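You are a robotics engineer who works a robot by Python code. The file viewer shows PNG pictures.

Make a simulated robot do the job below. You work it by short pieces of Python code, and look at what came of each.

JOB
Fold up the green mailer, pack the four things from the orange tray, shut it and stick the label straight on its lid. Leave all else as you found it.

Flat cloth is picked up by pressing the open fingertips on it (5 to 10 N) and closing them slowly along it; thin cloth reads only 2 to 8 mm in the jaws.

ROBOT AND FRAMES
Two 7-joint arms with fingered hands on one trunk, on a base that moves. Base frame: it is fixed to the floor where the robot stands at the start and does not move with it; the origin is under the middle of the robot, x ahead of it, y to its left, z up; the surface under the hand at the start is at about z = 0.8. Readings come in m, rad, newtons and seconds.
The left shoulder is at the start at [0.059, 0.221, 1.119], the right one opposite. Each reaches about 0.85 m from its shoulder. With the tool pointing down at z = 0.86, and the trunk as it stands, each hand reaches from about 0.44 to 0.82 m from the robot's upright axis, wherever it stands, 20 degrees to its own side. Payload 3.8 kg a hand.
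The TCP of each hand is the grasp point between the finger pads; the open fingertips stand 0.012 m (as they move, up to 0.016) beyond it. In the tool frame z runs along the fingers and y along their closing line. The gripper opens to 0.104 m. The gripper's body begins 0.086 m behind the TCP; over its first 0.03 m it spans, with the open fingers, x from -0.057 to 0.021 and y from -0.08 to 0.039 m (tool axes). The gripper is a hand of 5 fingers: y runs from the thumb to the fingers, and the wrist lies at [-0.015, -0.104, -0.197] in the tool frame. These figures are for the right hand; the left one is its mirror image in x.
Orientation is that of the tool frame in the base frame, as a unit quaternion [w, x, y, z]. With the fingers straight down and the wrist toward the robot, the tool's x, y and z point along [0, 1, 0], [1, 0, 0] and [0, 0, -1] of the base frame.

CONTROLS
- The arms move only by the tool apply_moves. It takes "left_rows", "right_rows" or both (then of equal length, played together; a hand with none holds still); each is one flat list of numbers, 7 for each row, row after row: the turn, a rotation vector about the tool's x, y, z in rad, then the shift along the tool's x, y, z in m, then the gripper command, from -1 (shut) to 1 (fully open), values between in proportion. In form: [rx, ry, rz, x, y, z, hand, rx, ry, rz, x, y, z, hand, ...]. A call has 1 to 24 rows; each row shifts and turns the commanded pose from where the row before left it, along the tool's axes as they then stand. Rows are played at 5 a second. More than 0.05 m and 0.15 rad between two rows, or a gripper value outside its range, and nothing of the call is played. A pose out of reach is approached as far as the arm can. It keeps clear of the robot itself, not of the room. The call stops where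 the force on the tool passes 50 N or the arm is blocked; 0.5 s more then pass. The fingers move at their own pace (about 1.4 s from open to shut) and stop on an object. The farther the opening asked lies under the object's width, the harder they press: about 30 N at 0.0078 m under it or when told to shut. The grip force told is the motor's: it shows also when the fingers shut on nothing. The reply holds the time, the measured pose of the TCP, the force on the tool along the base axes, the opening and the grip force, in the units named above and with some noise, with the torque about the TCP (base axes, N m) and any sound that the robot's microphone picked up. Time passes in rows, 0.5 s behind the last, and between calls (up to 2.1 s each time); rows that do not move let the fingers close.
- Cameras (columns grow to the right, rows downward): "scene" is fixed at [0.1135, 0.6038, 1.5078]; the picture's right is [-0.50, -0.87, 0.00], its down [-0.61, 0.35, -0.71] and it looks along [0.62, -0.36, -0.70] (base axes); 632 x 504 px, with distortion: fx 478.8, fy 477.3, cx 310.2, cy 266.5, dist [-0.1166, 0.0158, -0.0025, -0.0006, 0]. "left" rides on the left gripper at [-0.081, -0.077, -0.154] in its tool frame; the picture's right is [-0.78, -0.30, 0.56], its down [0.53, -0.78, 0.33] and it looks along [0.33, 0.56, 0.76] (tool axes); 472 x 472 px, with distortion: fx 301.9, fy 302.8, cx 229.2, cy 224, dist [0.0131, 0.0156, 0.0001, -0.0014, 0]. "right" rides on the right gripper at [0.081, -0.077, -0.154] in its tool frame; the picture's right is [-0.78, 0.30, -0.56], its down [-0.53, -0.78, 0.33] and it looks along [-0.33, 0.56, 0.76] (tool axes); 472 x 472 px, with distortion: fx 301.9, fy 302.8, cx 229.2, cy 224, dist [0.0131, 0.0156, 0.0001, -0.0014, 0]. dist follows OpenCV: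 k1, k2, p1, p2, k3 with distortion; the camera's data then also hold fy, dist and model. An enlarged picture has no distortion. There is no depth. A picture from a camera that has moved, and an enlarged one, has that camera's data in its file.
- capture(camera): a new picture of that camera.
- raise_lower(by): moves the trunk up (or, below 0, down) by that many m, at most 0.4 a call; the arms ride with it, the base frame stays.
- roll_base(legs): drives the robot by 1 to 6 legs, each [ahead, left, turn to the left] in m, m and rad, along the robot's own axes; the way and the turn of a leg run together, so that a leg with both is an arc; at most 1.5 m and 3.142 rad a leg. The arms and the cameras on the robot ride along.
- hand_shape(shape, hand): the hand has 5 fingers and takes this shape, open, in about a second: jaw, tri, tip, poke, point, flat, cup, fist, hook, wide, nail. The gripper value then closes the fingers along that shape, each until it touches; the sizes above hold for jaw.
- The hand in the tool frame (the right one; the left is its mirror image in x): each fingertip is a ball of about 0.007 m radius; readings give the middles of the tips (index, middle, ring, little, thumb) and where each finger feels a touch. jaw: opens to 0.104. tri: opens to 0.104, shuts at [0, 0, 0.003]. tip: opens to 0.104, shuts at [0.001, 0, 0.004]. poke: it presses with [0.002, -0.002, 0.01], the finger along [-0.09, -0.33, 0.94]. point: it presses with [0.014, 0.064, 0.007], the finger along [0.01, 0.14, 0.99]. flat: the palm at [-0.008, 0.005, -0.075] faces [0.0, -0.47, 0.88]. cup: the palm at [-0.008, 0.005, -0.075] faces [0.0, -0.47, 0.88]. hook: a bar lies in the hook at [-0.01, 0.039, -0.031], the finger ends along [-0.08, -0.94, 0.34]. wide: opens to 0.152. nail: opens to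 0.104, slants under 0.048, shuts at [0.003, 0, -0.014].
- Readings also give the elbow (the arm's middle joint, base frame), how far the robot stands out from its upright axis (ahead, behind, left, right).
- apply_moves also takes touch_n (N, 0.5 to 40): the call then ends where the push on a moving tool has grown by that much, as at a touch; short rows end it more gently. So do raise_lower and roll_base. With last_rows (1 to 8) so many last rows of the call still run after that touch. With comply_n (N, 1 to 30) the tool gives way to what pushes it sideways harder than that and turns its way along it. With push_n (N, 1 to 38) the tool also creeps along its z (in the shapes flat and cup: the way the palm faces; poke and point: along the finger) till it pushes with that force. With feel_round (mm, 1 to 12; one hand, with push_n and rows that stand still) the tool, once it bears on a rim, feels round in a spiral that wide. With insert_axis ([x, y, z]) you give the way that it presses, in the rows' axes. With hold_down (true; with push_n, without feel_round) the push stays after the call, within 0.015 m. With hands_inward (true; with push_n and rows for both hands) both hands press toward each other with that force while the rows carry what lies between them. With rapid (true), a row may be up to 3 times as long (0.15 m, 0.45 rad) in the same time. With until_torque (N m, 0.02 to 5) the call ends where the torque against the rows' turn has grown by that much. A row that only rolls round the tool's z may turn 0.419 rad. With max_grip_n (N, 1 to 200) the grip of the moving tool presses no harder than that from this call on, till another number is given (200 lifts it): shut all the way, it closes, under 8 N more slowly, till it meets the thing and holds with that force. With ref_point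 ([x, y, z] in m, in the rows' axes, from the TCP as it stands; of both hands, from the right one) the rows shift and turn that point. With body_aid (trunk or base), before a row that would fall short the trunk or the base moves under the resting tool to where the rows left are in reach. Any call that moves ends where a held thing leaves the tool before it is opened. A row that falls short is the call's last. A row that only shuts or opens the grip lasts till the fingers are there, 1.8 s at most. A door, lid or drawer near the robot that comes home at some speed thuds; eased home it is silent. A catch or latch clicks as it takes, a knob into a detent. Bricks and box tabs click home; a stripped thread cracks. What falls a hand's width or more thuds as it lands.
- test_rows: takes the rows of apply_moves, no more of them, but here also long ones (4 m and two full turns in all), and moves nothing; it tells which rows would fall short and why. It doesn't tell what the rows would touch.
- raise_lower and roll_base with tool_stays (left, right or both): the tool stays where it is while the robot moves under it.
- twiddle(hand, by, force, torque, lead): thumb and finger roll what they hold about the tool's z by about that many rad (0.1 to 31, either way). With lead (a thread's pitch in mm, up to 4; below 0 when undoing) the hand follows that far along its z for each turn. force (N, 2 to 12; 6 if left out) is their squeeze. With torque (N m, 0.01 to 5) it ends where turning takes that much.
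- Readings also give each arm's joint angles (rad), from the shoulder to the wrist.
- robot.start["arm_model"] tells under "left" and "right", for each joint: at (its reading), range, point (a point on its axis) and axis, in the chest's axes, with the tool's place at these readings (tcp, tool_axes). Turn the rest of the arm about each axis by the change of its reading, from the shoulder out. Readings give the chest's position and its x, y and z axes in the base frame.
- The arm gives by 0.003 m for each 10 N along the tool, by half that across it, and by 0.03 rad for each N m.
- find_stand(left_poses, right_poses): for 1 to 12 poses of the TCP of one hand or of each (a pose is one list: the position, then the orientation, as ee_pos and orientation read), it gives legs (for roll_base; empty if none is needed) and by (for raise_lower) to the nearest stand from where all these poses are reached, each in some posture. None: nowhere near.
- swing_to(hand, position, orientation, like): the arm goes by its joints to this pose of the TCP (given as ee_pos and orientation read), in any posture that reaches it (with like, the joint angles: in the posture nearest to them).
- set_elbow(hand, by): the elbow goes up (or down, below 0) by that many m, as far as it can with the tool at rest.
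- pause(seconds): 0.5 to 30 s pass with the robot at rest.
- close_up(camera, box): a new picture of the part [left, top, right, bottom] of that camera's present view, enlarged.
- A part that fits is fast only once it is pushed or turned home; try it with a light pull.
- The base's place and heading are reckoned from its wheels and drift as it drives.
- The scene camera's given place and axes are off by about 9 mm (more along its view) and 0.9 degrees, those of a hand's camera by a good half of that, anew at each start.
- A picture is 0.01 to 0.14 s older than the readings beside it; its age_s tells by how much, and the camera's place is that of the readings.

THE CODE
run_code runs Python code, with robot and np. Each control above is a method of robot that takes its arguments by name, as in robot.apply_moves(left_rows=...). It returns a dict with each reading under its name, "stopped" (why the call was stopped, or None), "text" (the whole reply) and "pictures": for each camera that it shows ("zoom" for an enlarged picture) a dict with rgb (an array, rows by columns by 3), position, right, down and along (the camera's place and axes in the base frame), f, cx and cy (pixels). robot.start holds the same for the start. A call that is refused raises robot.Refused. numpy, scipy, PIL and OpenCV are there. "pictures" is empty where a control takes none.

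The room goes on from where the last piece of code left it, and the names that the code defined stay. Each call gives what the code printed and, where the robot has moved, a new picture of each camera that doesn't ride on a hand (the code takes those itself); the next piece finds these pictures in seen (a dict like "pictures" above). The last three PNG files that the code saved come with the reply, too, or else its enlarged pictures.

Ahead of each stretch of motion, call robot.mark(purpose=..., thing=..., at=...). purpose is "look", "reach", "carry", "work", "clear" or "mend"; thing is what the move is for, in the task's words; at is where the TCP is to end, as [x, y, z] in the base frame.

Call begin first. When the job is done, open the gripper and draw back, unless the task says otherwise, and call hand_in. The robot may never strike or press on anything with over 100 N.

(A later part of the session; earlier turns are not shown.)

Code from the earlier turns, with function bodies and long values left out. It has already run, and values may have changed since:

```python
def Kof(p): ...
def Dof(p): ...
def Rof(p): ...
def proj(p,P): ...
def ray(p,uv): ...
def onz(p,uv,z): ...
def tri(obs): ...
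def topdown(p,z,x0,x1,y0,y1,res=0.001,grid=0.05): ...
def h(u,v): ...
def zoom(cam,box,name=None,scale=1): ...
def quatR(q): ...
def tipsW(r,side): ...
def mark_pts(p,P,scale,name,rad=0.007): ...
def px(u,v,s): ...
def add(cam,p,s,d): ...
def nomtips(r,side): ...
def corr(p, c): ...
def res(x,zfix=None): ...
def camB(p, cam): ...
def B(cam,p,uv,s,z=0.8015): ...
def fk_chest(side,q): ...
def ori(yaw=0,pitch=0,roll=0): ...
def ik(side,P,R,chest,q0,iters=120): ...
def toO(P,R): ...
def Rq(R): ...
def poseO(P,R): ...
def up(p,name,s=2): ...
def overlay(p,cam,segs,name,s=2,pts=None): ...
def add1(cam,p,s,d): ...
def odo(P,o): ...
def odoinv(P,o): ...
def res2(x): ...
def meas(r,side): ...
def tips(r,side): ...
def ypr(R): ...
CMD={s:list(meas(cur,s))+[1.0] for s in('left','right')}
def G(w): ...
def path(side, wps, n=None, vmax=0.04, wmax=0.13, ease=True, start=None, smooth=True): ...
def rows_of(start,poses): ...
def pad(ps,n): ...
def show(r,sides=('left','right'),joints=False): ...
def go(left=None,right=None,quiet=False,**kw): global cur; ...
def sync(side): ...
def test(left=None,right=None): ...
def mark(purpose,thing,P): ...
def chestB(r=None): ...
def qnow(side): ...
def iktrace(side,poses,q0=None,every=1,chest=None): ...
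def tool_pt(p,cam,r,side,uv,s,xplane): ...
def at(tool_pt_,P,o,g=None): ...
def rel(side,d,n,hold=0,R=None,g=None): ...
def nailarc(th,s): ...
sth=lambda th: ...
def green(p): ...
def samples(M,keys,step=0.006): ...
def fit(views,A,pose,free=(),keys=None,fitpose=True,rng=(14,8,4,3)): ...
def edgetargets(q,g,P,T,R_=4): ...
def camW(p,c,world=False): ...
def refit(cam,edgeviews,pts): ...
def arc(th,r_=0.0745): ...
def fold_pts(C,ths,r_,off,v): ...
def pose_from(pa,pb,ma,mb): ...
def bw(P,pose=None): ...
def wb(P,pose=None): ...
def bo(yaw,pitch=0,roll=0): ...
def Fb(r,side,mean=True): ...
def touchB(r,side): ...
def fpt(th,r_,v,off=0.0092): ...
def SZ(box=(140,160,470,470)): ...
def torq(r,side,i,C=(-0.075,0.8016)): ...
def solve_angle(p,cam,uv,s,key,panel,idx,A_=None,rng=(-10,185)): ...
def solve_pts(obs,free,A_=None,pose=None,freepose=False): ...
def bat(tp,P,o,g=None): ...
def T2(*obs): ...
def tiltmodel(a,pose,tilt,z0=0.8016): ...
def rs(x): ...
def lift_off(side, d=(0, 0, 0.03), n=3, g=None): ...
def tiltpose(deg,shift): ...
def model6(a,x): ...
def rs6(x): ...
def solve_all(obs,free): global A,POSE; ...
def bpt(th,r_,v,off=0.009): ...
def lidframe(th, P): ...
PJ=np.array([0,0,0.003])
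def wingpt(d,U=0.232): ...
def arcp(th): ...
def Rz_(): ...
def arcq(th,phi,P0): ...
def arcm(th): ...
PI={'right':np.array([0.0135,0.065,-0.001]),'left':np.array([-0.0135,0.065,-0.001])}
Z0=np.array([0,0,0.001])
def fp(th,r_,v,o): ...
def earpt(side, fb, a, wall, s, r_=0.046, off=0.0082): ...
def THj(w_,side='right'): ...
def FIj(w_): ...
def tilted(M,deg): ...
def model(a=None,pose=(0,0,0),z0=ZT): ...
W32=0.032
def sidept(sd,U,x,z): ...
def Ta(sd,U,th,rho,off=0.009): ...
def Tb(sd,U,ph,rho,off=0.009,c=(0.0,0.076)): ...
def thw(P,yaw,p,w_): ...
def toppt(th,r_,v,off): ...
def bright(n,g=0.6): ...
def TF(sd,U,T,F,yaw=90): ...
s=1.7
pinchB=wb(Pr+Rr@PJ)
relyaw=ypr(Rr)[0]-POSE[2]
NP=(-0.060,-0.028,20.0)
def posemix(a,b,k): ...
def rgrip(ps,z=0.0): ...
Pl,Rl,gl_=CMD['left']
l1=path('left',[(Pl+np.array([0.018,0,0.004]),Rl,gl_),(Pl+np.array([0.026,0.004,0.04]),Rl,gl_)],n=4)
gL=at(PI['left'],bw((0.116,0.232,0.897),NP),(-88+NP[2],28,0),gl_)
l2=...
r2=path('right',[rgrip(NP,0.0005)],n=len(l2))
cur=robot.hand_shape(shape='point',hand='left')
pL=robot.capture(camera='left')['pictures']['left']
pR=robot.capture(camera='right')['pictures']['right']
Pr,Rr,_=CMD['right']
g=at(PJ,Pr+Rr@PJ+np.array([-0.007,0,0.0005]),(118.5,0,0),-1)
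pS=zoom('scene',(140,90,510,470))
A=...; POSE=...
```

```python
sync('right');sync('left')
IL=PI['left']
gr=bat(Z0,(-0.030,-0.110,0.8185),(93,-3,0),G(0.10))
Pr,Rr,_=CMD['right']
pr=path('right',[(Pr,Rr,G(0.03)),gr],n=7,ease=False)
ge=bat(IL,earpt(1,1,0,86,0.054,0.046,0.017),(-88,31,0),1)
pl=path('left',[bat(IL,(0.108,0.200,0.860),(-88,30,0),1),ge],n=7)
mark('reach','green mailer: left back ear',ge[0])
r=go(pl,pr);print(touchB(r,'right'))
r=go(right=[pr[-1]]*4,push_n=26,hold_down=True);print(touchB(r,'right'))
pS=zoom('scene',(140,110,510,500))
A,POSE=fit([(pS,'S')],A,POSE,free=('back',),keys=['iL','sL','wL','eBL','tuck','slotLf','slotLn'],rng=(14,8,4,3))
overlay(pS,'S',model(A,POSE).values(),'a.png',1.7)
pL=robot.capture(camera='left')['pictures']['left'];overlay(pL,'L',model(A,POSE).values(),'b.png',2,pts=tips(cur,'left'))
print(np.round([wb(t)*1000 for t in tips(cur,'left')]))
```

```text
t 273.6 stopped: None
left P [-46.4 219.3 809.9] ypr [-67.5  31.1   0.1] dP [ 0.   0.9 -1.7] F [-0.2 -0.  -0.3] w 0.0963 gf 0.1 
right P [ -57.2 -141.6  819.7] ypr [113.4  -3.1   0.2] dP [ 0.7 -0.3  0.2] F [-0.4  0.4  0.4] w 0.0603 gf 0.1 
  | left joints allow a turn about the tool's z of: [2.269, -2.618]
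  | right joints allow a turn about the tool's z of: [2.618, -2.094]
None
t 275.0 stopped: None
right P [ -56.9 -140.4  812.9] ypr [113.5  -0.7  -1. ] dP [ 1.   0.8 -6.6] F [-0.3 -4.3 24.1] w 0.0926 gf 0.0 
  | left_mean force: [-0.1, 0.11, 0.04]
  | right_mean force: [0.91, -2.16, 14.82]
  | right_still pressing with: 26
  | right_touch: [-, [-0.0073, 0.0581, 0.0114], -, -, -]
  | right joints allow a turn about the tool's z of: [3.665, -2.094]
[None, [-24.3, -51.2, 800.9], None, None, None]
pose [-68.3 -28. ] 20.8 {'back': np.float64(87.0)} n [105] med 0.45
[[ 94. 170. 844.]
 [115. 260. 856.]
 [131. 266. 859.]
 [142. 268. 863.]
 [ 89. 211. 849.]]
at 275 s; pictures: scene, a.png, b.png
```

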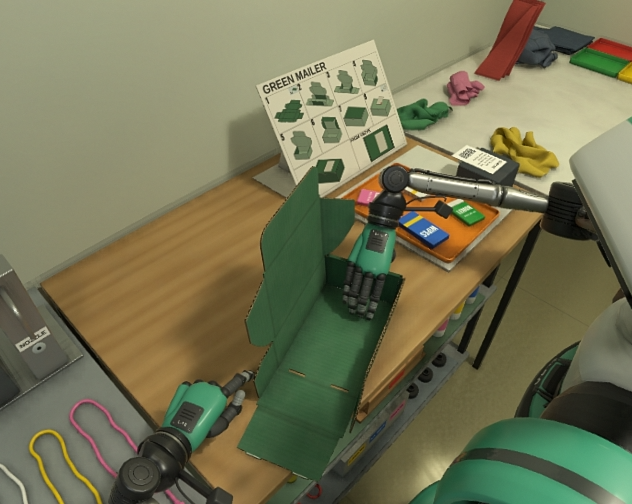

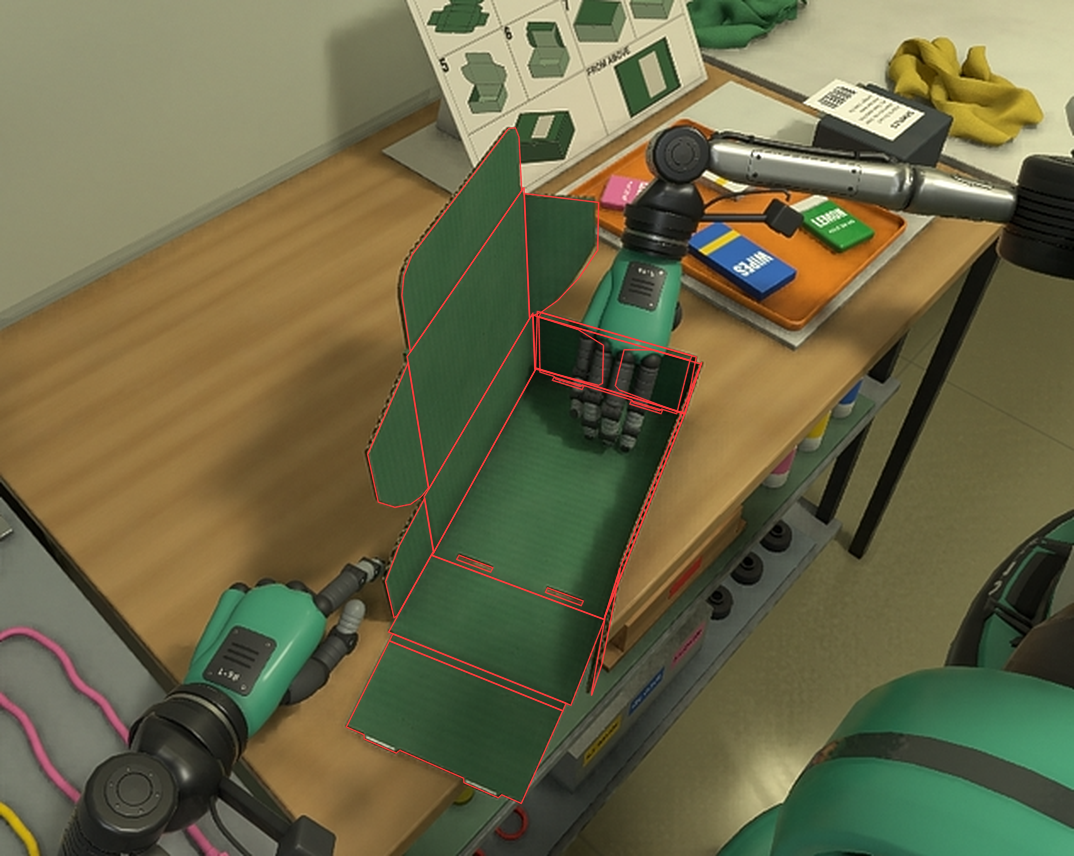

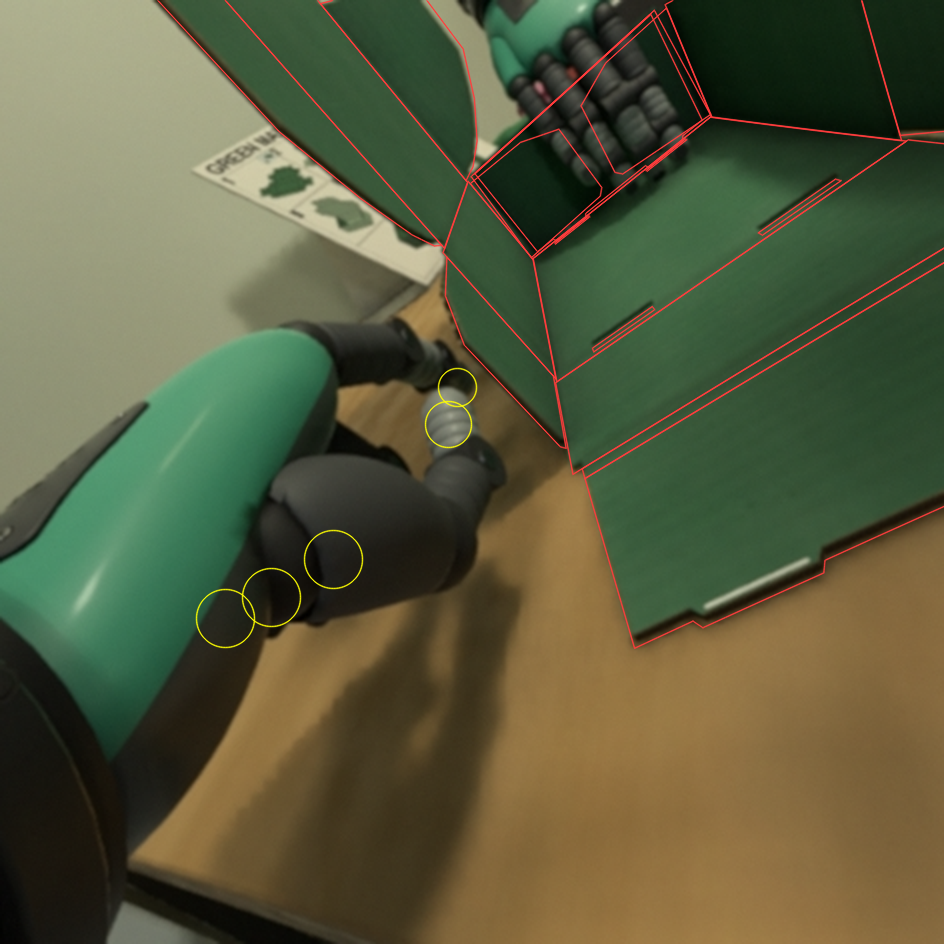

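```python
sync('left')
sch=[(0,88,0.054,88),(14,91,0.054,88),(32,92,0.053,87),(56,90,0.051,85),(80,87,0.049,82),(105,84,0.047,78),(128,82,0.046,75),(149,81,0.046,74)]
wB=[bat(IL,earpt(1,1,a,wl,s,0.044),(-y,31,0),1) for a,wl,s,y in sch]
pB_=path('left',wB,vmax=0.018)
ge=bat(IL,earpt(1,-1,-10,84,0.055,0.047,0.016),(-92,30,0),1)
wT=[bat(IL,earpt(1,1,120,82,0.046,0.044),(-76,31,0),1),bat(IL,earpt(1,1,85,84,0.050,0.045),(-80,31,0),1),
     bat(IL,(0.000,0.165,0.850),(-85,31,0),1),bat(IL,(-0.045,0.203,0.852),(-90,30,0),1),bat(IL,(-0.096,0.204,0.849),(-92,30,0),1),bat(IL,(-0.108,0.186,0.846),(-92,30,0),1),ge]
pT=path('left',wT,vmax=0.028,start=pB_[-1])
schF=[(-10,86,0.055,92),(5,90,0.054,91),(25,92,0.053,90),(52,91,0.051,90),(80,87,0.049,90),(105,84,0.047,92),(128,82,0.046,94),(149,81,0.046,95)]
wF=[bat(IL,earpt(1,-1,a,wl,s,0.044),(-y,30,0),1) for a,wl,s,y in schF]
pF=path('left',wF,vmax=0.018,start=pT[-1])
test(pB_+pT+pF);iktrace('left',pB_+pT+pF,every=4)
mark('work','green mailer: left back ear',wB[-1][0])
r=go(left=pB_+[pB_[-1]])
print(touchB(r,'left'),Fb(r,'left'))
pS=zoom('scene',(140,110,510,500))
A,POSE=fit([(pS,'S')],dict(A,eBL=149,back=82),POSE,free=('back',),keys=['iL','wL','tuck','slotLn','wR'],rng=(10,6,4,3))
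overlay(pS,'S',model(A,POSE).values(),'a.png',1.7)
pL=robot.capture(camera='left')['pictures']['left'];overlay(pL,'L',model(A,POSE).values(),'b.png',2,pts=tips(cur,'left'))
```

```text
every row is in reach
left fingertips at the last pose, as now bent (base frame): [[0.462, 0.33, 0.848], [0.435, 0.418, 0.862], [0.444, 0.43, 0.866], [0.453, 0.439, 0.869], [0.436, 0.363, 0.855]]
0 [-0.054  0.216  0.811] [-67.  31.   0.] e0.000 [ 0.19  0.67  0.04  1.74  1.76 -1.22 -1.22] elb [-0.44  0.4   0.89] wr [-0.11  0.4   0.93] d0.446
4 [-0.099  0.175  0.811] [-63.  31.   0.] e0.000 [-0.04  0.61  0.1   2.01  1.64 -1.09 -1.09] elb [-0.5   0.39  0.88] wr [-0.17  0.35  0.93] d0.383
8 [-0.076  0.119  0.816] [-54.  31.   0.] e0.000 [-0.    0.56 -0.06  2.12  1.31 -0.87 -0.79] elb [-0.49  0.37  0.87] wr [-0.18  0.28  0.93] d0.356
12 [-0.105  0.159  0.817] [-60.  31.   0.] e0.000 [-0.09  0.63  0.08  2.1   1.57 -0.99 -1.  ] elb [-0.51  0.39  0.89] wr [-0.19  0.33  0.93] d0.360
16 [-0.199  0.202  0.818] [-70.  30.   0.] e0.000 [-0.38  0.56  0.39  2.21  1.76 -1.27 -1.23] elb [-0.58  0.39  0.9 ] wr [-0.25  0.38  0.94] d0.332
20 [-0.23   0.146  0.812] [-71.  30.   0.] e0.000 [-0.46  0.48  0.29  2.35  1.62 -1.22 -1.2 ] elb [-0.6   0.36  0.9 ] wr [-0.28  0.33  0.93] d0.294
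24 [-0.183  0.162  0.811] [-69.  30.   0.] e0.000 [-0.31  0.57  0.24  2.23  1.66 -1.17 -1.16] elb [-0.56  0.38  0.89] wr [-0.24  0.34  0.93] d0.329
28 [-0.142  0.118  0.817] [-71.  30.   0.] e0.000 [-0.07  0.64 -0.01  2.15  1.6  -1.08 -1.05] elb [-0.5   0.39  0.89] wr [-0.19  0.3   0.94] d0.349
31 [-0.146  0.084  0.816] [-74.  30.   0.] e0.000 [ 0.01  0.65 -0.14  2.15  1.56 -1.04 -1.01] elb [-0.48  0.39  0.88] wr [-0.18  0.27  0.93] d0.348
t 278.3 stopped: None
left P [-68.9 114.6 817.8] ypr [-53.5  31.    0.2] dP [ 1.2 -1.   2.7] F [-0.6 -0.1 -0.2] w 0.0001 gf 0.0 
  | left_touch: [[-0.0114, 0.0699, 0.0051], -, -, -, -]
  | right_still pressing with: 26
  | right_touch: [-, [-0.0075, 0.0597, 0.0116], -, -, -]
  | left joints allow a turn about the tool's z of: [3.142, -1.047]
[[55.9, 70.1, 849.4], None, None, None, None] [-0.58  0.07 -0.2 ]
pose [-66.9 -27.4] 21.33 {'back': np.float64(87.2)} n [86] med 0.48
at 278 s; pictures: scene, a.png, b.png
```

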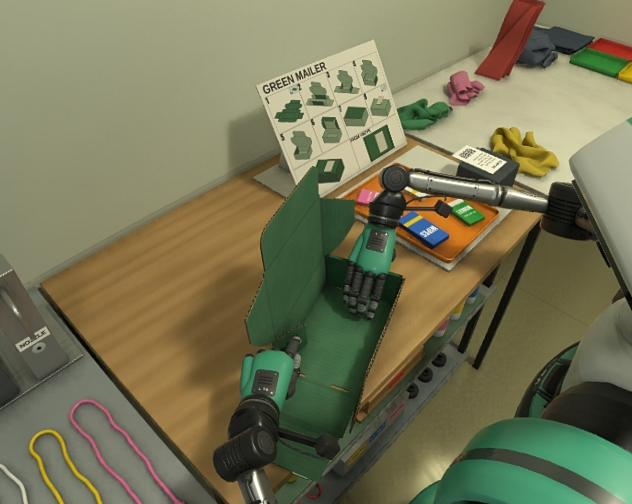

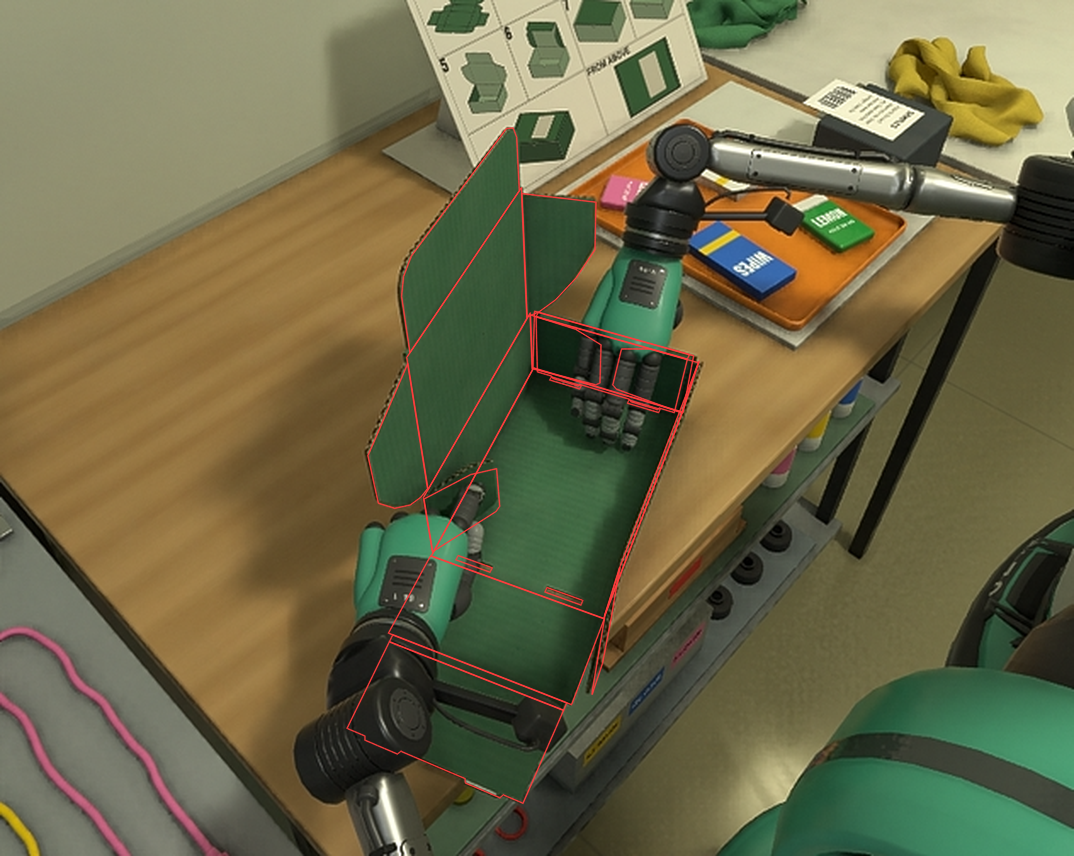

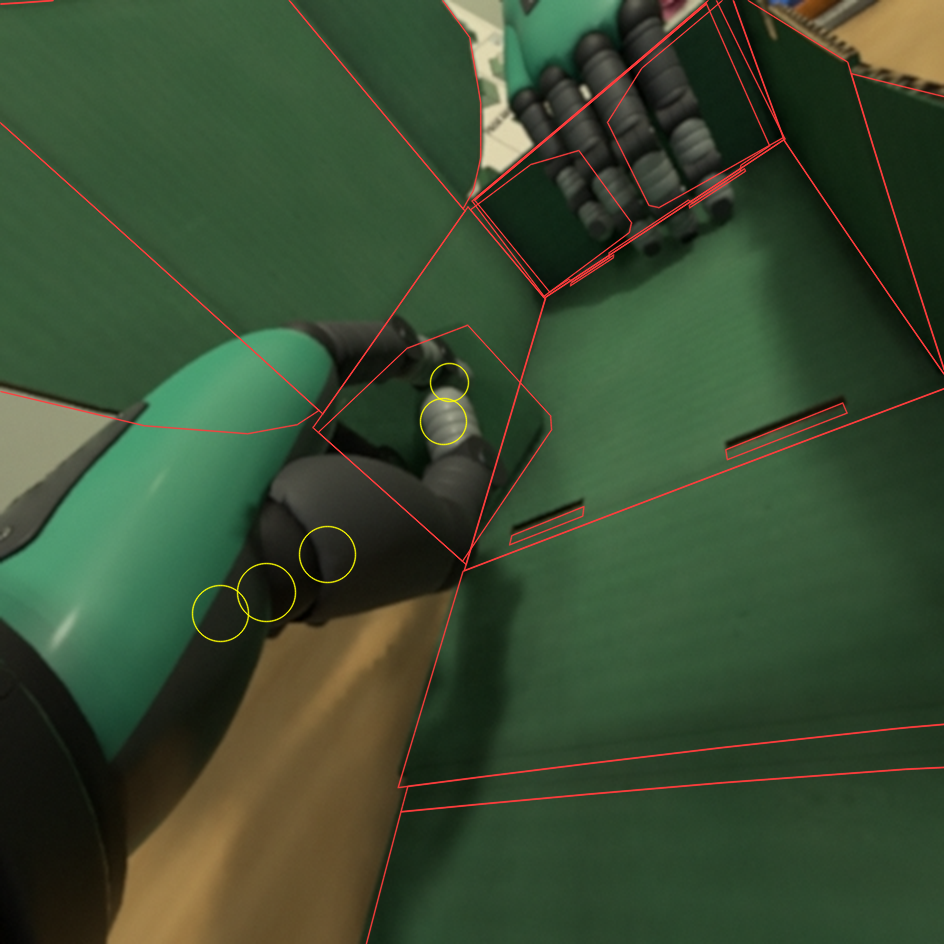

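```python
POSE=(-0.0683,-0.028,20.8);sync('left')
pT=path('left',wT,vmax=0.028)
schF=[(-10,86,0.055,92),(5,89,0.054,91),(25,91,0.053,90),(52,90,0.051,90),(80,87,0.049,90),(105,86,0.047,92),(128,85,0.046,94),(149,85,0.046,95)]
wF=[bat(IL,earpt(1,-1,a,wl,s,0.044),(-y,30,0),1) for a,wl,s,y in schF]
pF=path('left',wF,vmax=0.018,start=pT[-1])
mark('reach','green mailer: left front ear',wT[-1][0])
r=go(left=pT)
if r['stopped'] is None and np.linalg.norm(Fb(r,'left'))<3:
    mark('work','green mailer: left front ear',wF[-1][0])
    r=go(left=pF+[pF[-1]])
print(touchB(r,'left'),Fb(r,'left'))
pS=zoom('scene',(140,110,510,500))
A,POSE=fit([(pS,'S')],dict(A,eBL=92,eFL=149),POSE,free=('back',),keys=['iL','wL','tuck','slotLf','wR'],rng=(10,6,4,3))
overlay(pS,'S',model(A,POSE).values(),'a.png',1.7)
pR=robot.capture(camera='right')['pictures']['right'];overlay(pR,'R',model(A,POSE).values(),'b.png',2,pts=tips(cur,'left'))
```

```text
t 281.0 stopped: None
left P [-230.8  145.3  811.1] ypr [-70.7  30.1  -0. ] dP [-0.6 -0.4 -0.8] F [ 0.2 -0.1  0.1] w 0.0001 gf 0.1 
  | right_still pressing with: 26
  | right_touch: [-, [-0.0077, 0.0599, 0.0121], -, -, -]
  | left joints allow a turn about the tool's z of: [2.967, -0.524]
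t 284.7 stopped: None
left P [-143.4   84.9  812.4] ypr [-73.6  29.8  -0.1] dP [-0.1 -0.3 -1.9] F [-0.3  0.9  0.3] w 0.0001 gf 0.0 
  | left_touch: [[-0.0188, 0.0675, 0.0052], -, -, -, -]
  | right_still pressing with: 26
  | right_touch: [-, [-0.0079, 0.0601, 0.0124], -, -, -]
  | left joints allow a turn about the tool's z of: [2.967, -1.571]
[[-53.6, 72.7, 841.5], None, None, None, None] [0.01 1.   0.3 ]
pose [-66.7 -27.2] 21.29 {'back': np.float64(87.2)} n [95] med 0.5
at 285 s; pictures: scene, a.png, b.png
```

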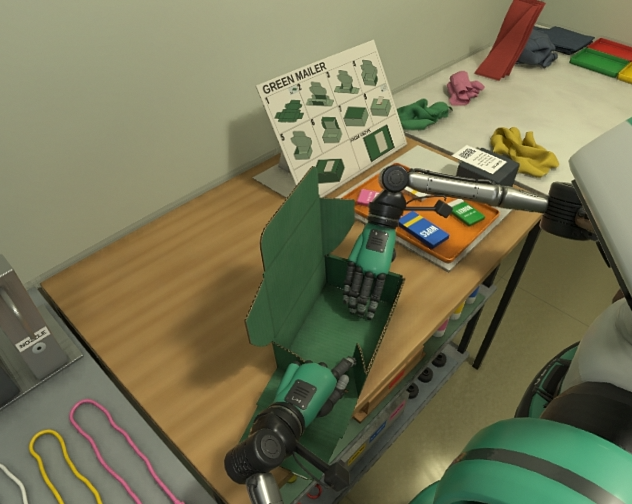

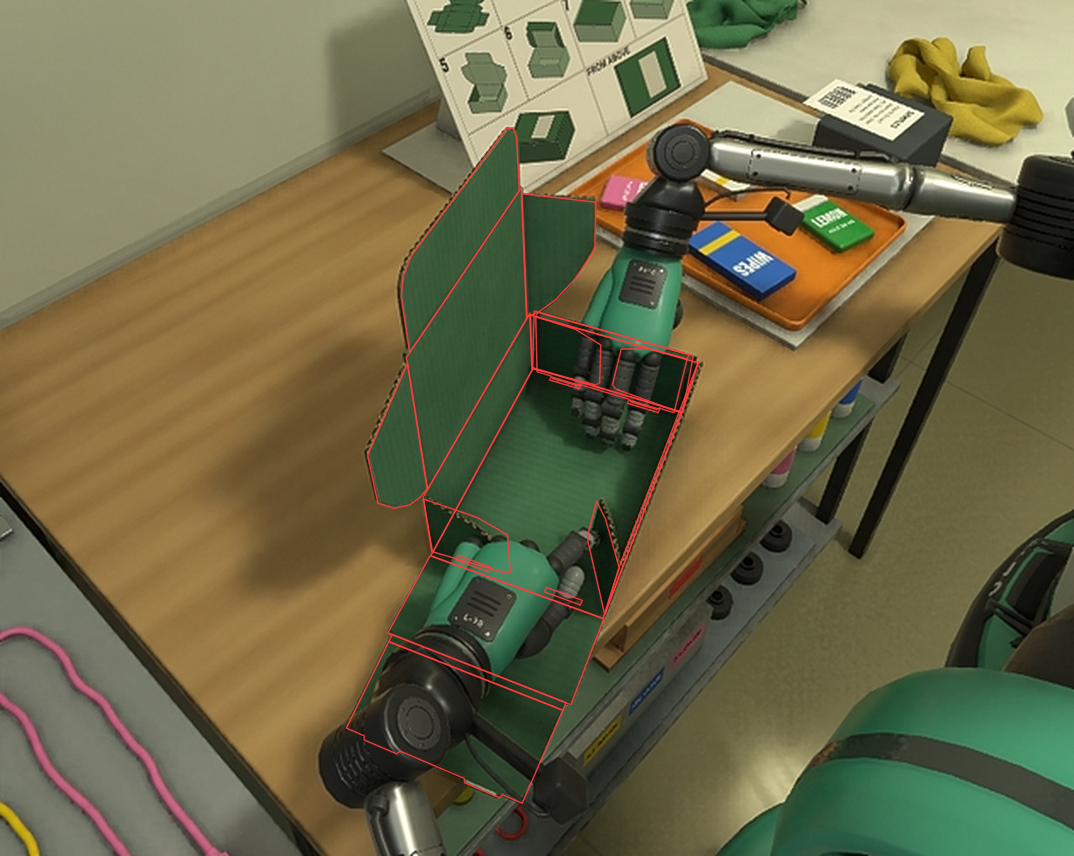

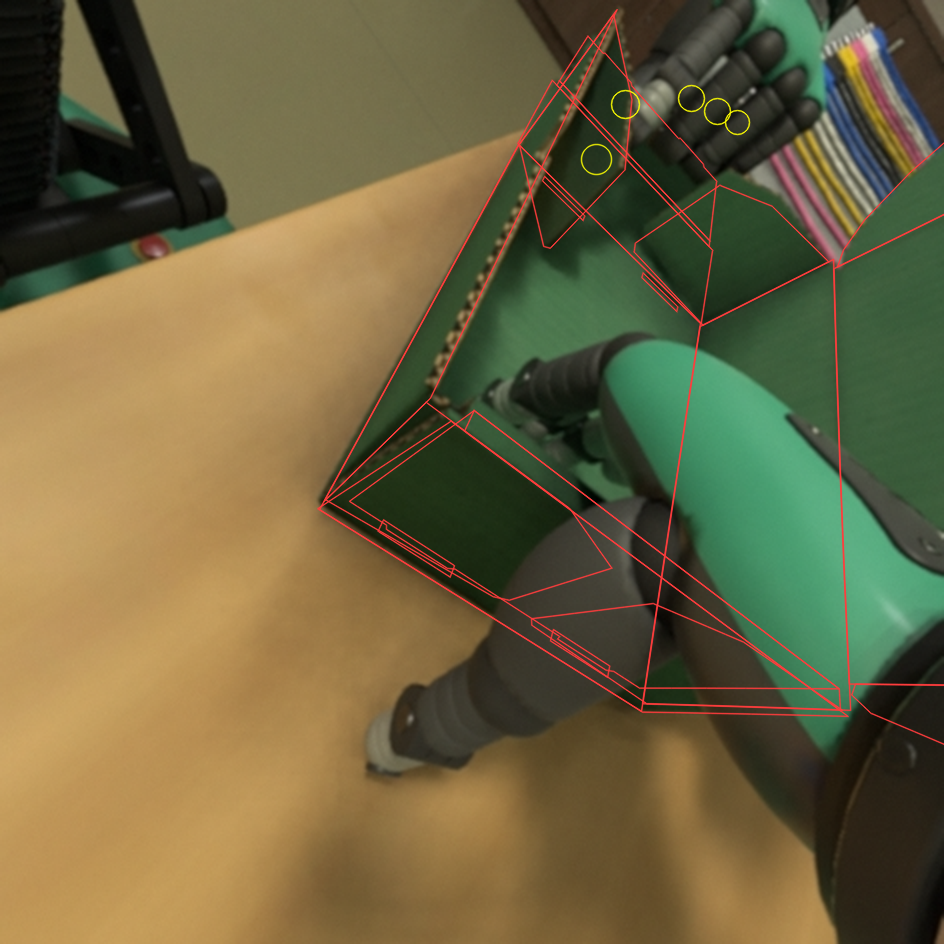

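```python
sync('left')
gE=bat(Z0,(-0.088,0.318,0.845),(-76,46,0),1)
pw=path('left',[bat(IL,earpt(1,-1,120,85,0.046,0.044),(-94,30,0),1),bat(IL,(-0.036,0.135,0.852),(-90,31,0),1),bat(IL,(-0.055,0.215,0.875),(-82,38,0),1),gE],vmax=0.035)
gU=bat(THj(W32),(-0.056,0.250,0.7805),(-76,56,0),G(W32))
gP=bat(THj(W32),(-0.080,0.305,0.7815),(-76,56,0),G(W32))
p2=path('left',[gP],start=pw[-1],n=6)
p3=path('left',[gU],start=p2[-1],n=5)
test(pw+p2+p3);iktrace('left',pw+p2+p3,every=3)
for g,w_ in((gE,0.104),(gP,W32),(gU,W32)):
    print('thumb W',np.round(g[0]+g[1]@THj(w_),3),'ring',np.round(g[0]+g[1]@(FIj(w_)+[0.028,0,-0.004]),3),'heel',np.round(g[0]+g[1]@np.array([0.057,-0.08,-0.086]),3),'cam',np.round(g[0]+g[1]@np.array([-0.081,-0.077,-0.154]),3))
```

```text
every row is in reach
left fingertips at the last pose, as now bent (base frame): [[0.382, 0.423, 0.854], [0.329, 0.495, 0.827], [0.333, 0.511, 0.828], [0.337, 0.522, 0.83], [0.347, 0.445, 0.841]]
0 [-0.14   0.096  0.814] [-73.  30.  -0.] e0.000 [ 0.01  0.68 -0.12  2.13  1.59 -1.03 -1.02] elb [-0.48  0.4   0.89] wr [-0.18  0.28  0.93] d0.353
3 [-0.173  0.165  0.822] [-66.  33.   0.] e0.000 [-0.32  0.55  0.26  2.23  1.7  -1.13 -1.16] elb [-0.57  0.38  0.89] wr [-0.24  0.35  0.93] d0.328
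6 [-0.234  0.222  0.84 ] [-58.  42.   0.] e0.000 [-0.54  0.19  0.62  2.3   1.86 -1.36 -1.36] elb [-0.64  0.29  0.89] wr [-0.33  0.41  0.92] d0.308
9 [-0.263  0.236  0.842] [-55.  47.  -0.] e0.000 [-0.62  0.07  0.71  2.29  1.98 -1.42 -1.47] elb [-0.66  0.26  0.9 ] wr [-0.37  0.42  0.9 ] d0.312
12 [-0.251  0.224  0.814] [-55.  53.   0.] e0.000 [-0.58  0.07  0.6   2.15  2.03 -1.41 -1.62] elb [-0.65  0.26  0.89] wr [-0.37  0.41  0.85] d0.348
15 [-0.24   0.214  0.803] [-55.  56.   0.] e0.000 [-0.55  0.07  0.55  2.09  2.04 -1.39 -1.67] elb [-0.65  0.26  0.88] wr [-0.36  0.4   0.83] d0.364
18 [-0.208  0.181  0.802] [-55.  56.   0.] e0.000 [-0.49  0.09  0.43  2.1   1.97 -1.28 -1.65] elb [-0.63  0.26  0.87] wr [-0.32  0.37  0.83] d0.362
19 [-0.203  0.176  0.802] [-55.  56.   0.] e0.000 [-0.48  0.1   0.41  2.1   1.96 -1.26 -1.65] elb [-0.63  0.26  0.87] wr [-0.32  0.37  0.83] d0.362
thumb W [-0.288  0.27   0.801] ring [-0.218  0.22   0.888] heel [-0.286  0.367  0.848] cam [-0.426  0.325  0.897]
thumb W [-0.252  0.228  0.782] ring [-0.215  0.224  0.822] heel [-0.266  0.346  0.785] cam [-0.41   0.311  0.825]
thumb W [-0.21   0.185  0.78 ] ring [-0.173  0.182  0.821] heel [-0.224  0.304  0.784] cam [-0.368  0.269  0.824]
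at 285 s; pictures: scene
```

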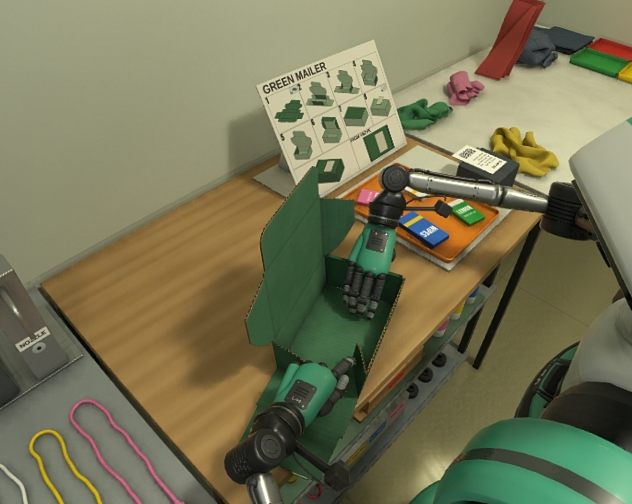

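```python
gE=bat(Z0,(-0.078,0.312,0.845),(-82,46,0),1)
pw=path('left',[bat(IL,earpt(1,-1,120,85,0.046,0.044),(-94,30,0),1),bat(IL,(-0.036,0.135,0.852),(-91,31,0),1),bat(IL,(-0.052,0.215,0.875),(-86,38,0),1),gE],vmax=0.035)
gU=bat(THj(W32),(-0.056,0.250,0.7805),(-80,56,0),G(W32))
gP=bat(THj(W32),(-0.070,0.305,0.7815),(-80,56,0),G(W32))
mark('reach','green mailer: left side wall',gU[0])
r=go(left=pw)
cur=robot.hand_shape(shape='jaw',hand='left');CMD['left'][2]=1.0;sync('left')
p2=path('left',[gP],n=7)
r=go(left=p2+[p2[-1]]);print(np.round([wb(t)*1000 for t in tips(cur,'left')]))
A=dict(A,eFL=90)
pL=robot.capture(camera='left')['pictures']['left'];overlay(pL,'L',model(A,POSE).values(),'b.png',2,pts=tips(cur,'left'))
pS=zoom('scene',(140,110,510,500));overlay(pS,'S',model(A,POSE).values(),'a.png',1.7)
```

```text
t 286.7 stopped: None
left P [-253.2  235.8  844.9] ypr [-60.5  46.3  -0.1] dP [-0.3 -0.  -0.8] F [0.2 0.1 0.5] w 0.0961 gf 0.0 
  | right_still pressing with: 26
  | right_touch: [-, [-0.0078, 0.0596, 0.0106], -, -, -]
  | left joints allow a turn about the tool's z of: [2.269, -0.873]
t 289.8 stopped: None
left P [-237.4  220.4  803.4] ypr [-58.9  56.1   0.1] dP [-0.7 -1.5  0.6] F [ 0.1  0.7 -0.2] w 0.0307 gf 0.0 
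  | right_still pressing with: 26
  | right_touch: [-, [-0.0083, 0.06, 0.0112], -, -, -]
  | left joints allow a turn about the tool's z of: [1.92, -1.396]
[[-73. 276. 820.]
 [-56. 278. 820.]
 [-40. 285. 823.]
 [-27. 296. 832.]
 [-71. 303. 783.]]
at 290 s; pictures: scene, b.png, a.png
```

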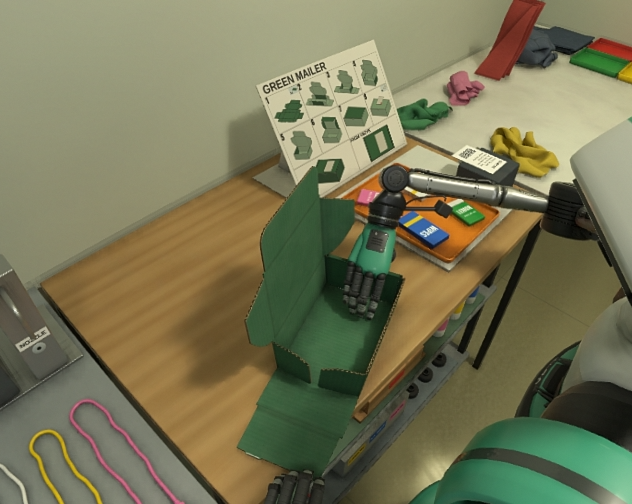

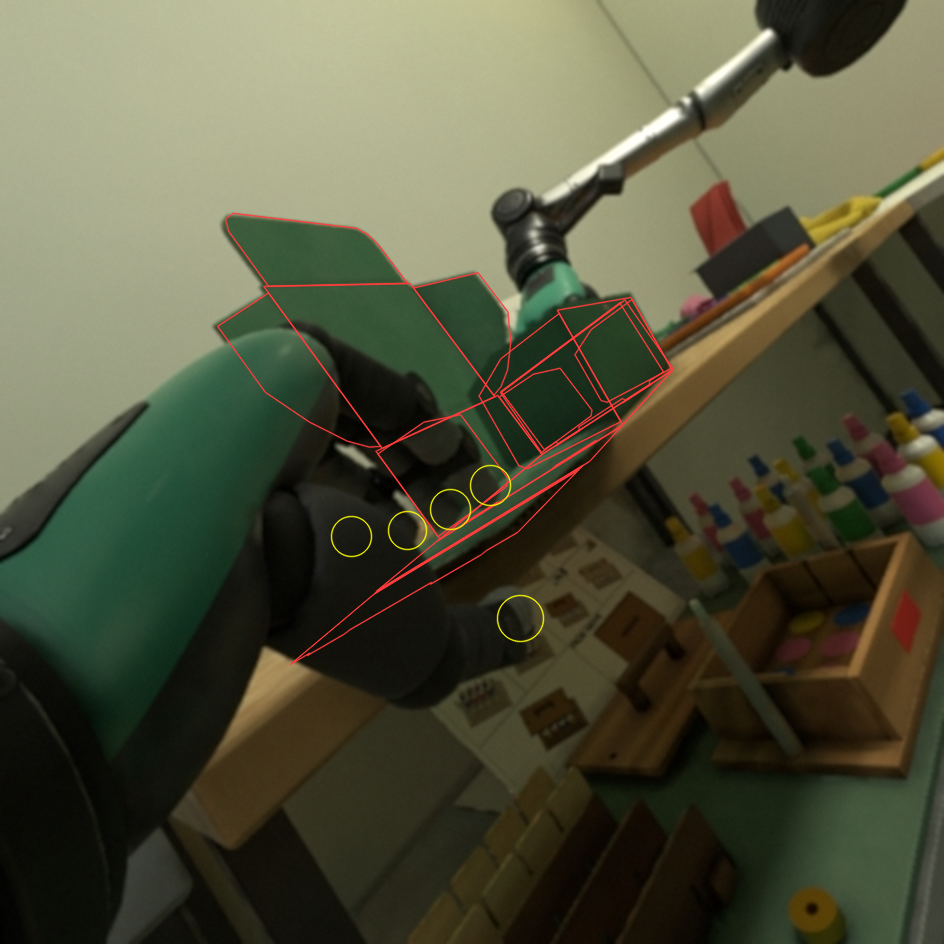

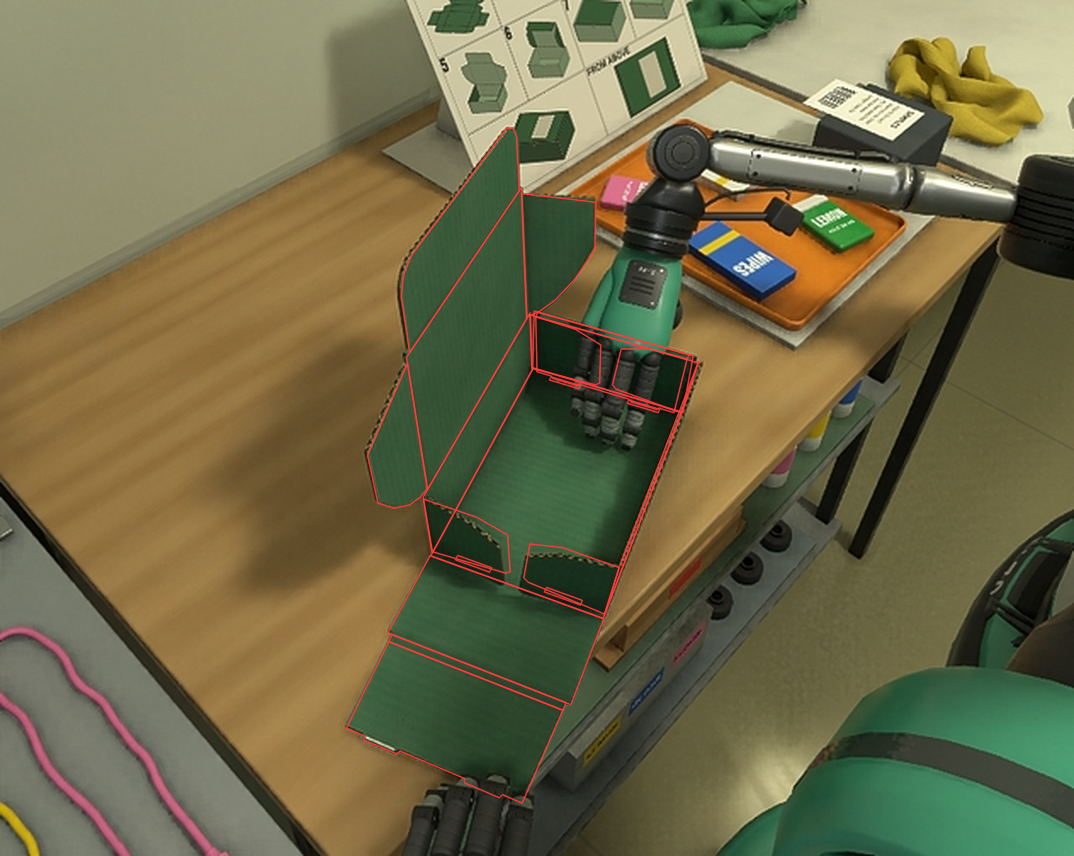

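```python
sync('left')
def thl(P,yaw,p,w_): return bat(THj(w_),P,(-yaw,p,0),G(w_))
r=go(left=path('left',[gU],n=5));print(touchB(r,'left'),np.round([wb(t)*1000 for t in tips(cur,'left')]))
wA=[thl(Ta(1,U,th,0.135),y,p,W32) for th,U,y,p in [(2,-0.056,80,56),(10,-0.055,80,56),(20,-0.051,81,57),(34,-0.043,82,60),(49,-0.035,84,63),(64,-0.030,86,66),(78,-0.028,87,67),(91,-0.028,88,67)]]
wB=[thl(Tb(1,U,ph,rho),88,p,W32) for U,ph,rho,p in [(-0.028,18,0.060,65),(-0.028,36,0.057,60),(-0.029,58,0.051,50)]]
pA=path('left',wA,vmax=0.028)
test(pA+path('left',wB,vmax=0.015,start=pA[-1]))
mark('work','green mailer: left side wall',wB[-1][0])
r=go(left=pA);print(touchB(r,'left'),Fb(r,'left'))
A=dict(A,sL=86,rL=4,iL=4,eBL=90,eFL=90)
pS=zoom('scene',(140,110,510,500))
A,POSE=fit([(pS,'S')],A,POSE,keys=['wL','tuck','wR','lid','front','sR'],rng=(6,4,3))
overlay(pS,'S',model(A,POSE).values(),'a.png',1.7)
pR=robot.capture(camera='right')['pictures']['right'];overlay(pR,'R',model(A,POSE).values(),'b.png',2,pts=tips(cur,'left'))
```

```text
t 291.3 stopped: None
left P [-203.5  177.4  801.4] ypr [-58.9  56.    0. ] dP [ 0.2  1.6 -0.4] F [0.3 0.  0.2] w 0.0333 gf 0.1 
  | right_still pressing with: 26
  | right_touch: [-, [-0.0081, 0.0597, 0.0113], -, -, -]
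  | left joints allow a turn about the tool's z of: [2.269, -1.047]
None [[-57. 223. 818.]
 [-40. 226. 818.]
 [-24. 233. 821.]
 [-11. 243. 830.]
 [-55. 251. 780.]]
every row is in reach
left fingertips at the last pose, as now bent (base frame): [[0.497, 0.318, 0.946], [0.51, 0.329, 0.946], [0.52, 0.342, 0.949], [0.528, 0.358, 0.959], [0.481, 0.346, 0.911]]
t 294.0 stopped: None
left P [-132.4   71.8  959.5] ypr [-66.6  66.7  -0.1] dP [2.1 1.1 0.1] F [-0.1  0.7 -0.7] w 0.0321 gf 0.1 
  | left_touch: [-, -, -, -, [-0.0028, -0.0264, 0.0115]]
  | right_still pressing with: 26
  | right_touch: [-, [-0.0082, 0.0602, 0.0115], -, -, -]
  | left joints allow a turn about the tool's z of: [2.793, -0.698]
[None, None, None, None, [-28.2, 115.9, 930.7]] [ 0.13  0.66 -0.7 ]
pose [-66.1 -27.3] 21.41 {} n [155] med 0.51
at 295 s; pictures: scene, a.png, b.png
```

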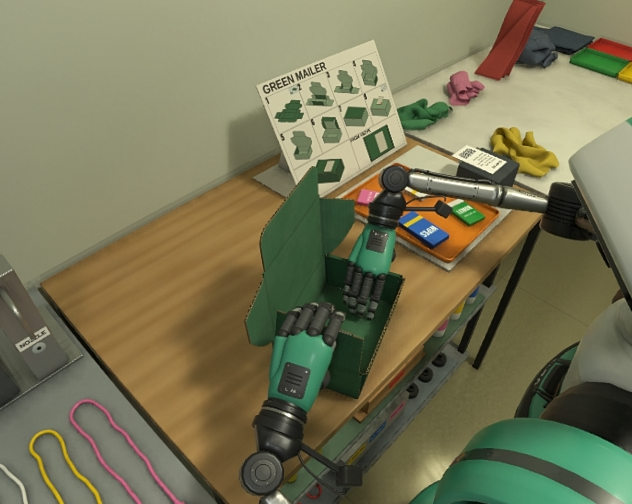

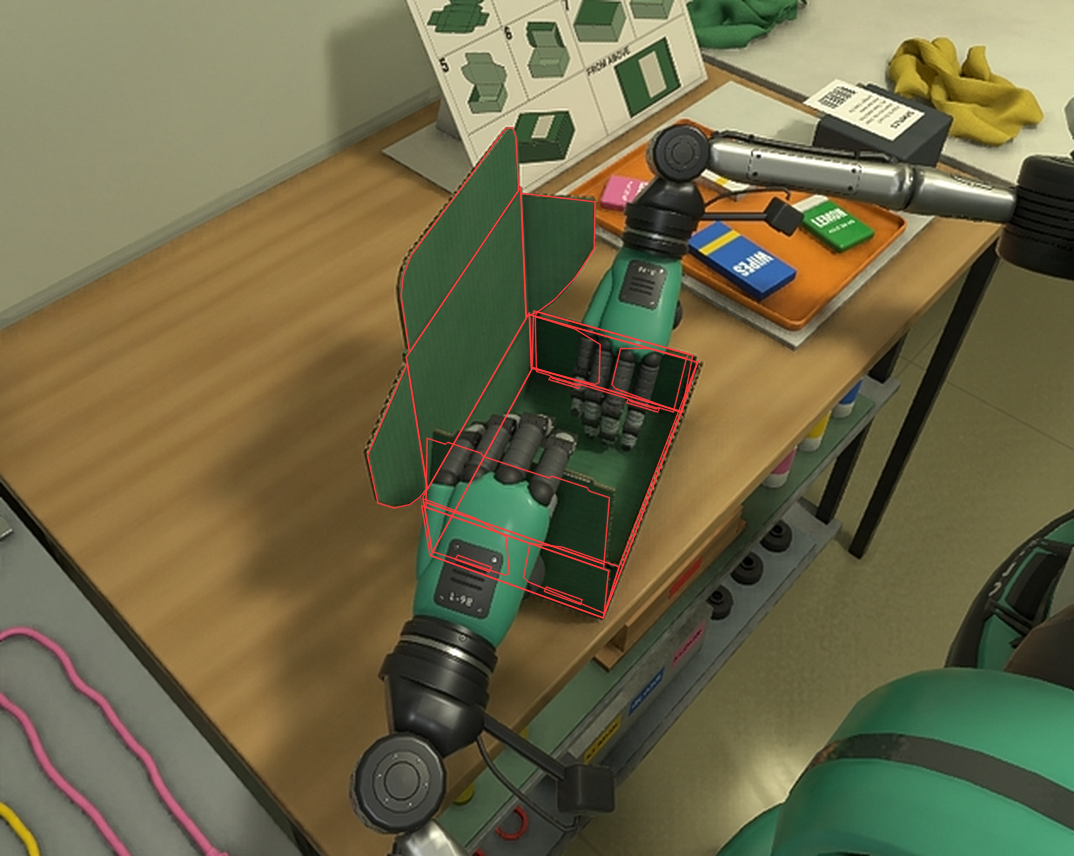

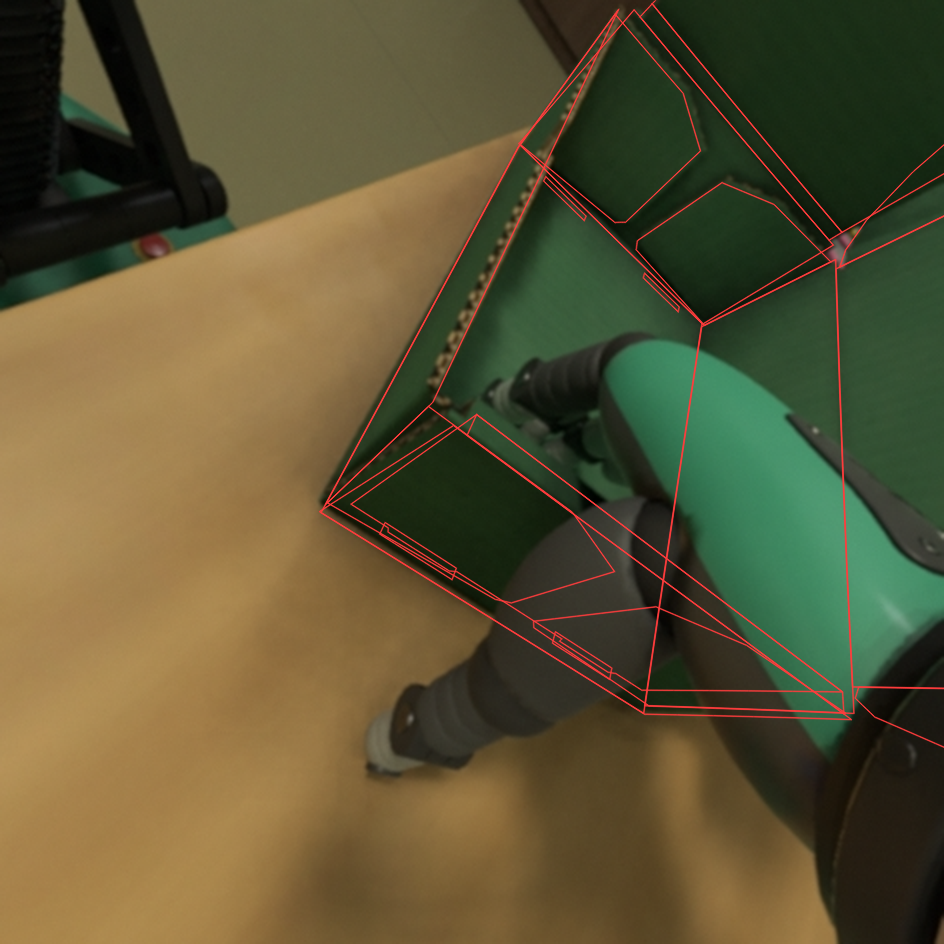

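```python
POSE=(-0.0675,-0.0277,21.0);sync('left')
wB=[thl(Tb(1,U,ph,rho),88,p,W32) for U,ph,rho,p in [(-0.028,18,0.060,65),(-0.028,36,0.057,60),(-0.029,58,0.051,50)]]
pB_=path('left',wB,vmax=0.015)
r=go(left=pB_);print(touchB(r,'left'),Fb(r,'left'))
pR=robot.capture(camera='right')['pictures']['right'];overlay(pR,'R',model(dict(A,sL=91,rL=45,iL=15),POSE).values(),'c.png',2,pts=tips(cur,'left'))
wC=[thl(sidept(1,-0.029,0.037,0.0945),89,31,W32),TF(1,-0.028,(20,88),(66,96)),TF(1,-0.026,(3,88),(56,83.5)),TF(1,-0.025,(-8.5,80),(54,72)),TF(1,-0.024,(-9.5,62),(49,59))]
pC=path('left',wC,vmax=0.008,wmax=0.11)
test(pC);iktrace('left',pC,every=3)
```

```text
t 296.5 stopped: None
left P [-118.7   22.9  932.4] ypr [-67.1  49.9   0.3] dP [-1.5  0.8  0.5] F [0.8 0.3 2.6] w 0.0321 gf 0.0 
  | left_touch: [-, -, -, -, [-0.0043, -0.0238, 0.012]]
  | right_still pressing with: 26
  | right_touch: [-, [-0.0081, 0.0596, 0.0123], -, -, -]
  | left joints allow a turn about the tool's z of: [3.142, -0.698]
[None, None, None, None, [-34.1, 71.6, 906.4]] [ 0.86 -0.03  2.6 ]
every row is in reach
left fingertips at the last pose, as now bent (base frame): [[0.481, 0.339, 0.86], [0.495, 0.35, 0.86], [0.508, 0.359, 0.864], [0.522, 0.367, 0.876], [0.459, 0.378, 0.862]]
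0 [-0.117  0.021  0.929] [-67.  48.   0.] e0.000 [ 0.12  0.55 -0.21  2.26  1.53 -0.81 -0.83] elb [-0.46  0.37  0.87] wr [-0.19  0.23  0.98] d0.319
3 [-0.116  0.018  0.91 ] [-68.  31.   0.] e0.000 [ 0.36  0.66 -0.37  2.27  1.27 -0.97 -0.46] elb [-0.4   0.39  0.89] wr [-0.17  0.2   1.03] d0.317
6 [-0.12   0.03   0.897] [-69.  13.   0.] e0.000 [ 0.73  0.79 -0.66  2.24  1.23 -1.13 -0.19] elb [-0.34  0.42  0.95] wr [-0.16  0.17  1.07] d0.326
9 [-0.123  0.045  0.888] [-69.  -4.   0.] e0.000 [ 1.21  0.85 -1.1   2.16  1.32 -1.23 -0.01] elb [-0.29  0.42  1.02] wr [-0.14  0.14  1.09] d0.346
12 [-0.124  0.053  0.868] [-69.  -2.   0.] e0.000 [ 1.25  0.92 -1.21  2.17  1.33 -1.09 -0.03] elb [-0.3   0.44  1.04] wr [-0.14  0.15  1.07] d0.343
13 [-0.124  0.053  0.865] [-69.  -1.   0.] e0.000 [ 1.24  0.93 -1.21  2.18  1.32 -1.07 -0.04] elb [-0.3   0.44  1.03] wr [-0.15  0.15  1.06] d0.342
at 297 s; pictures: scene, c.png
```

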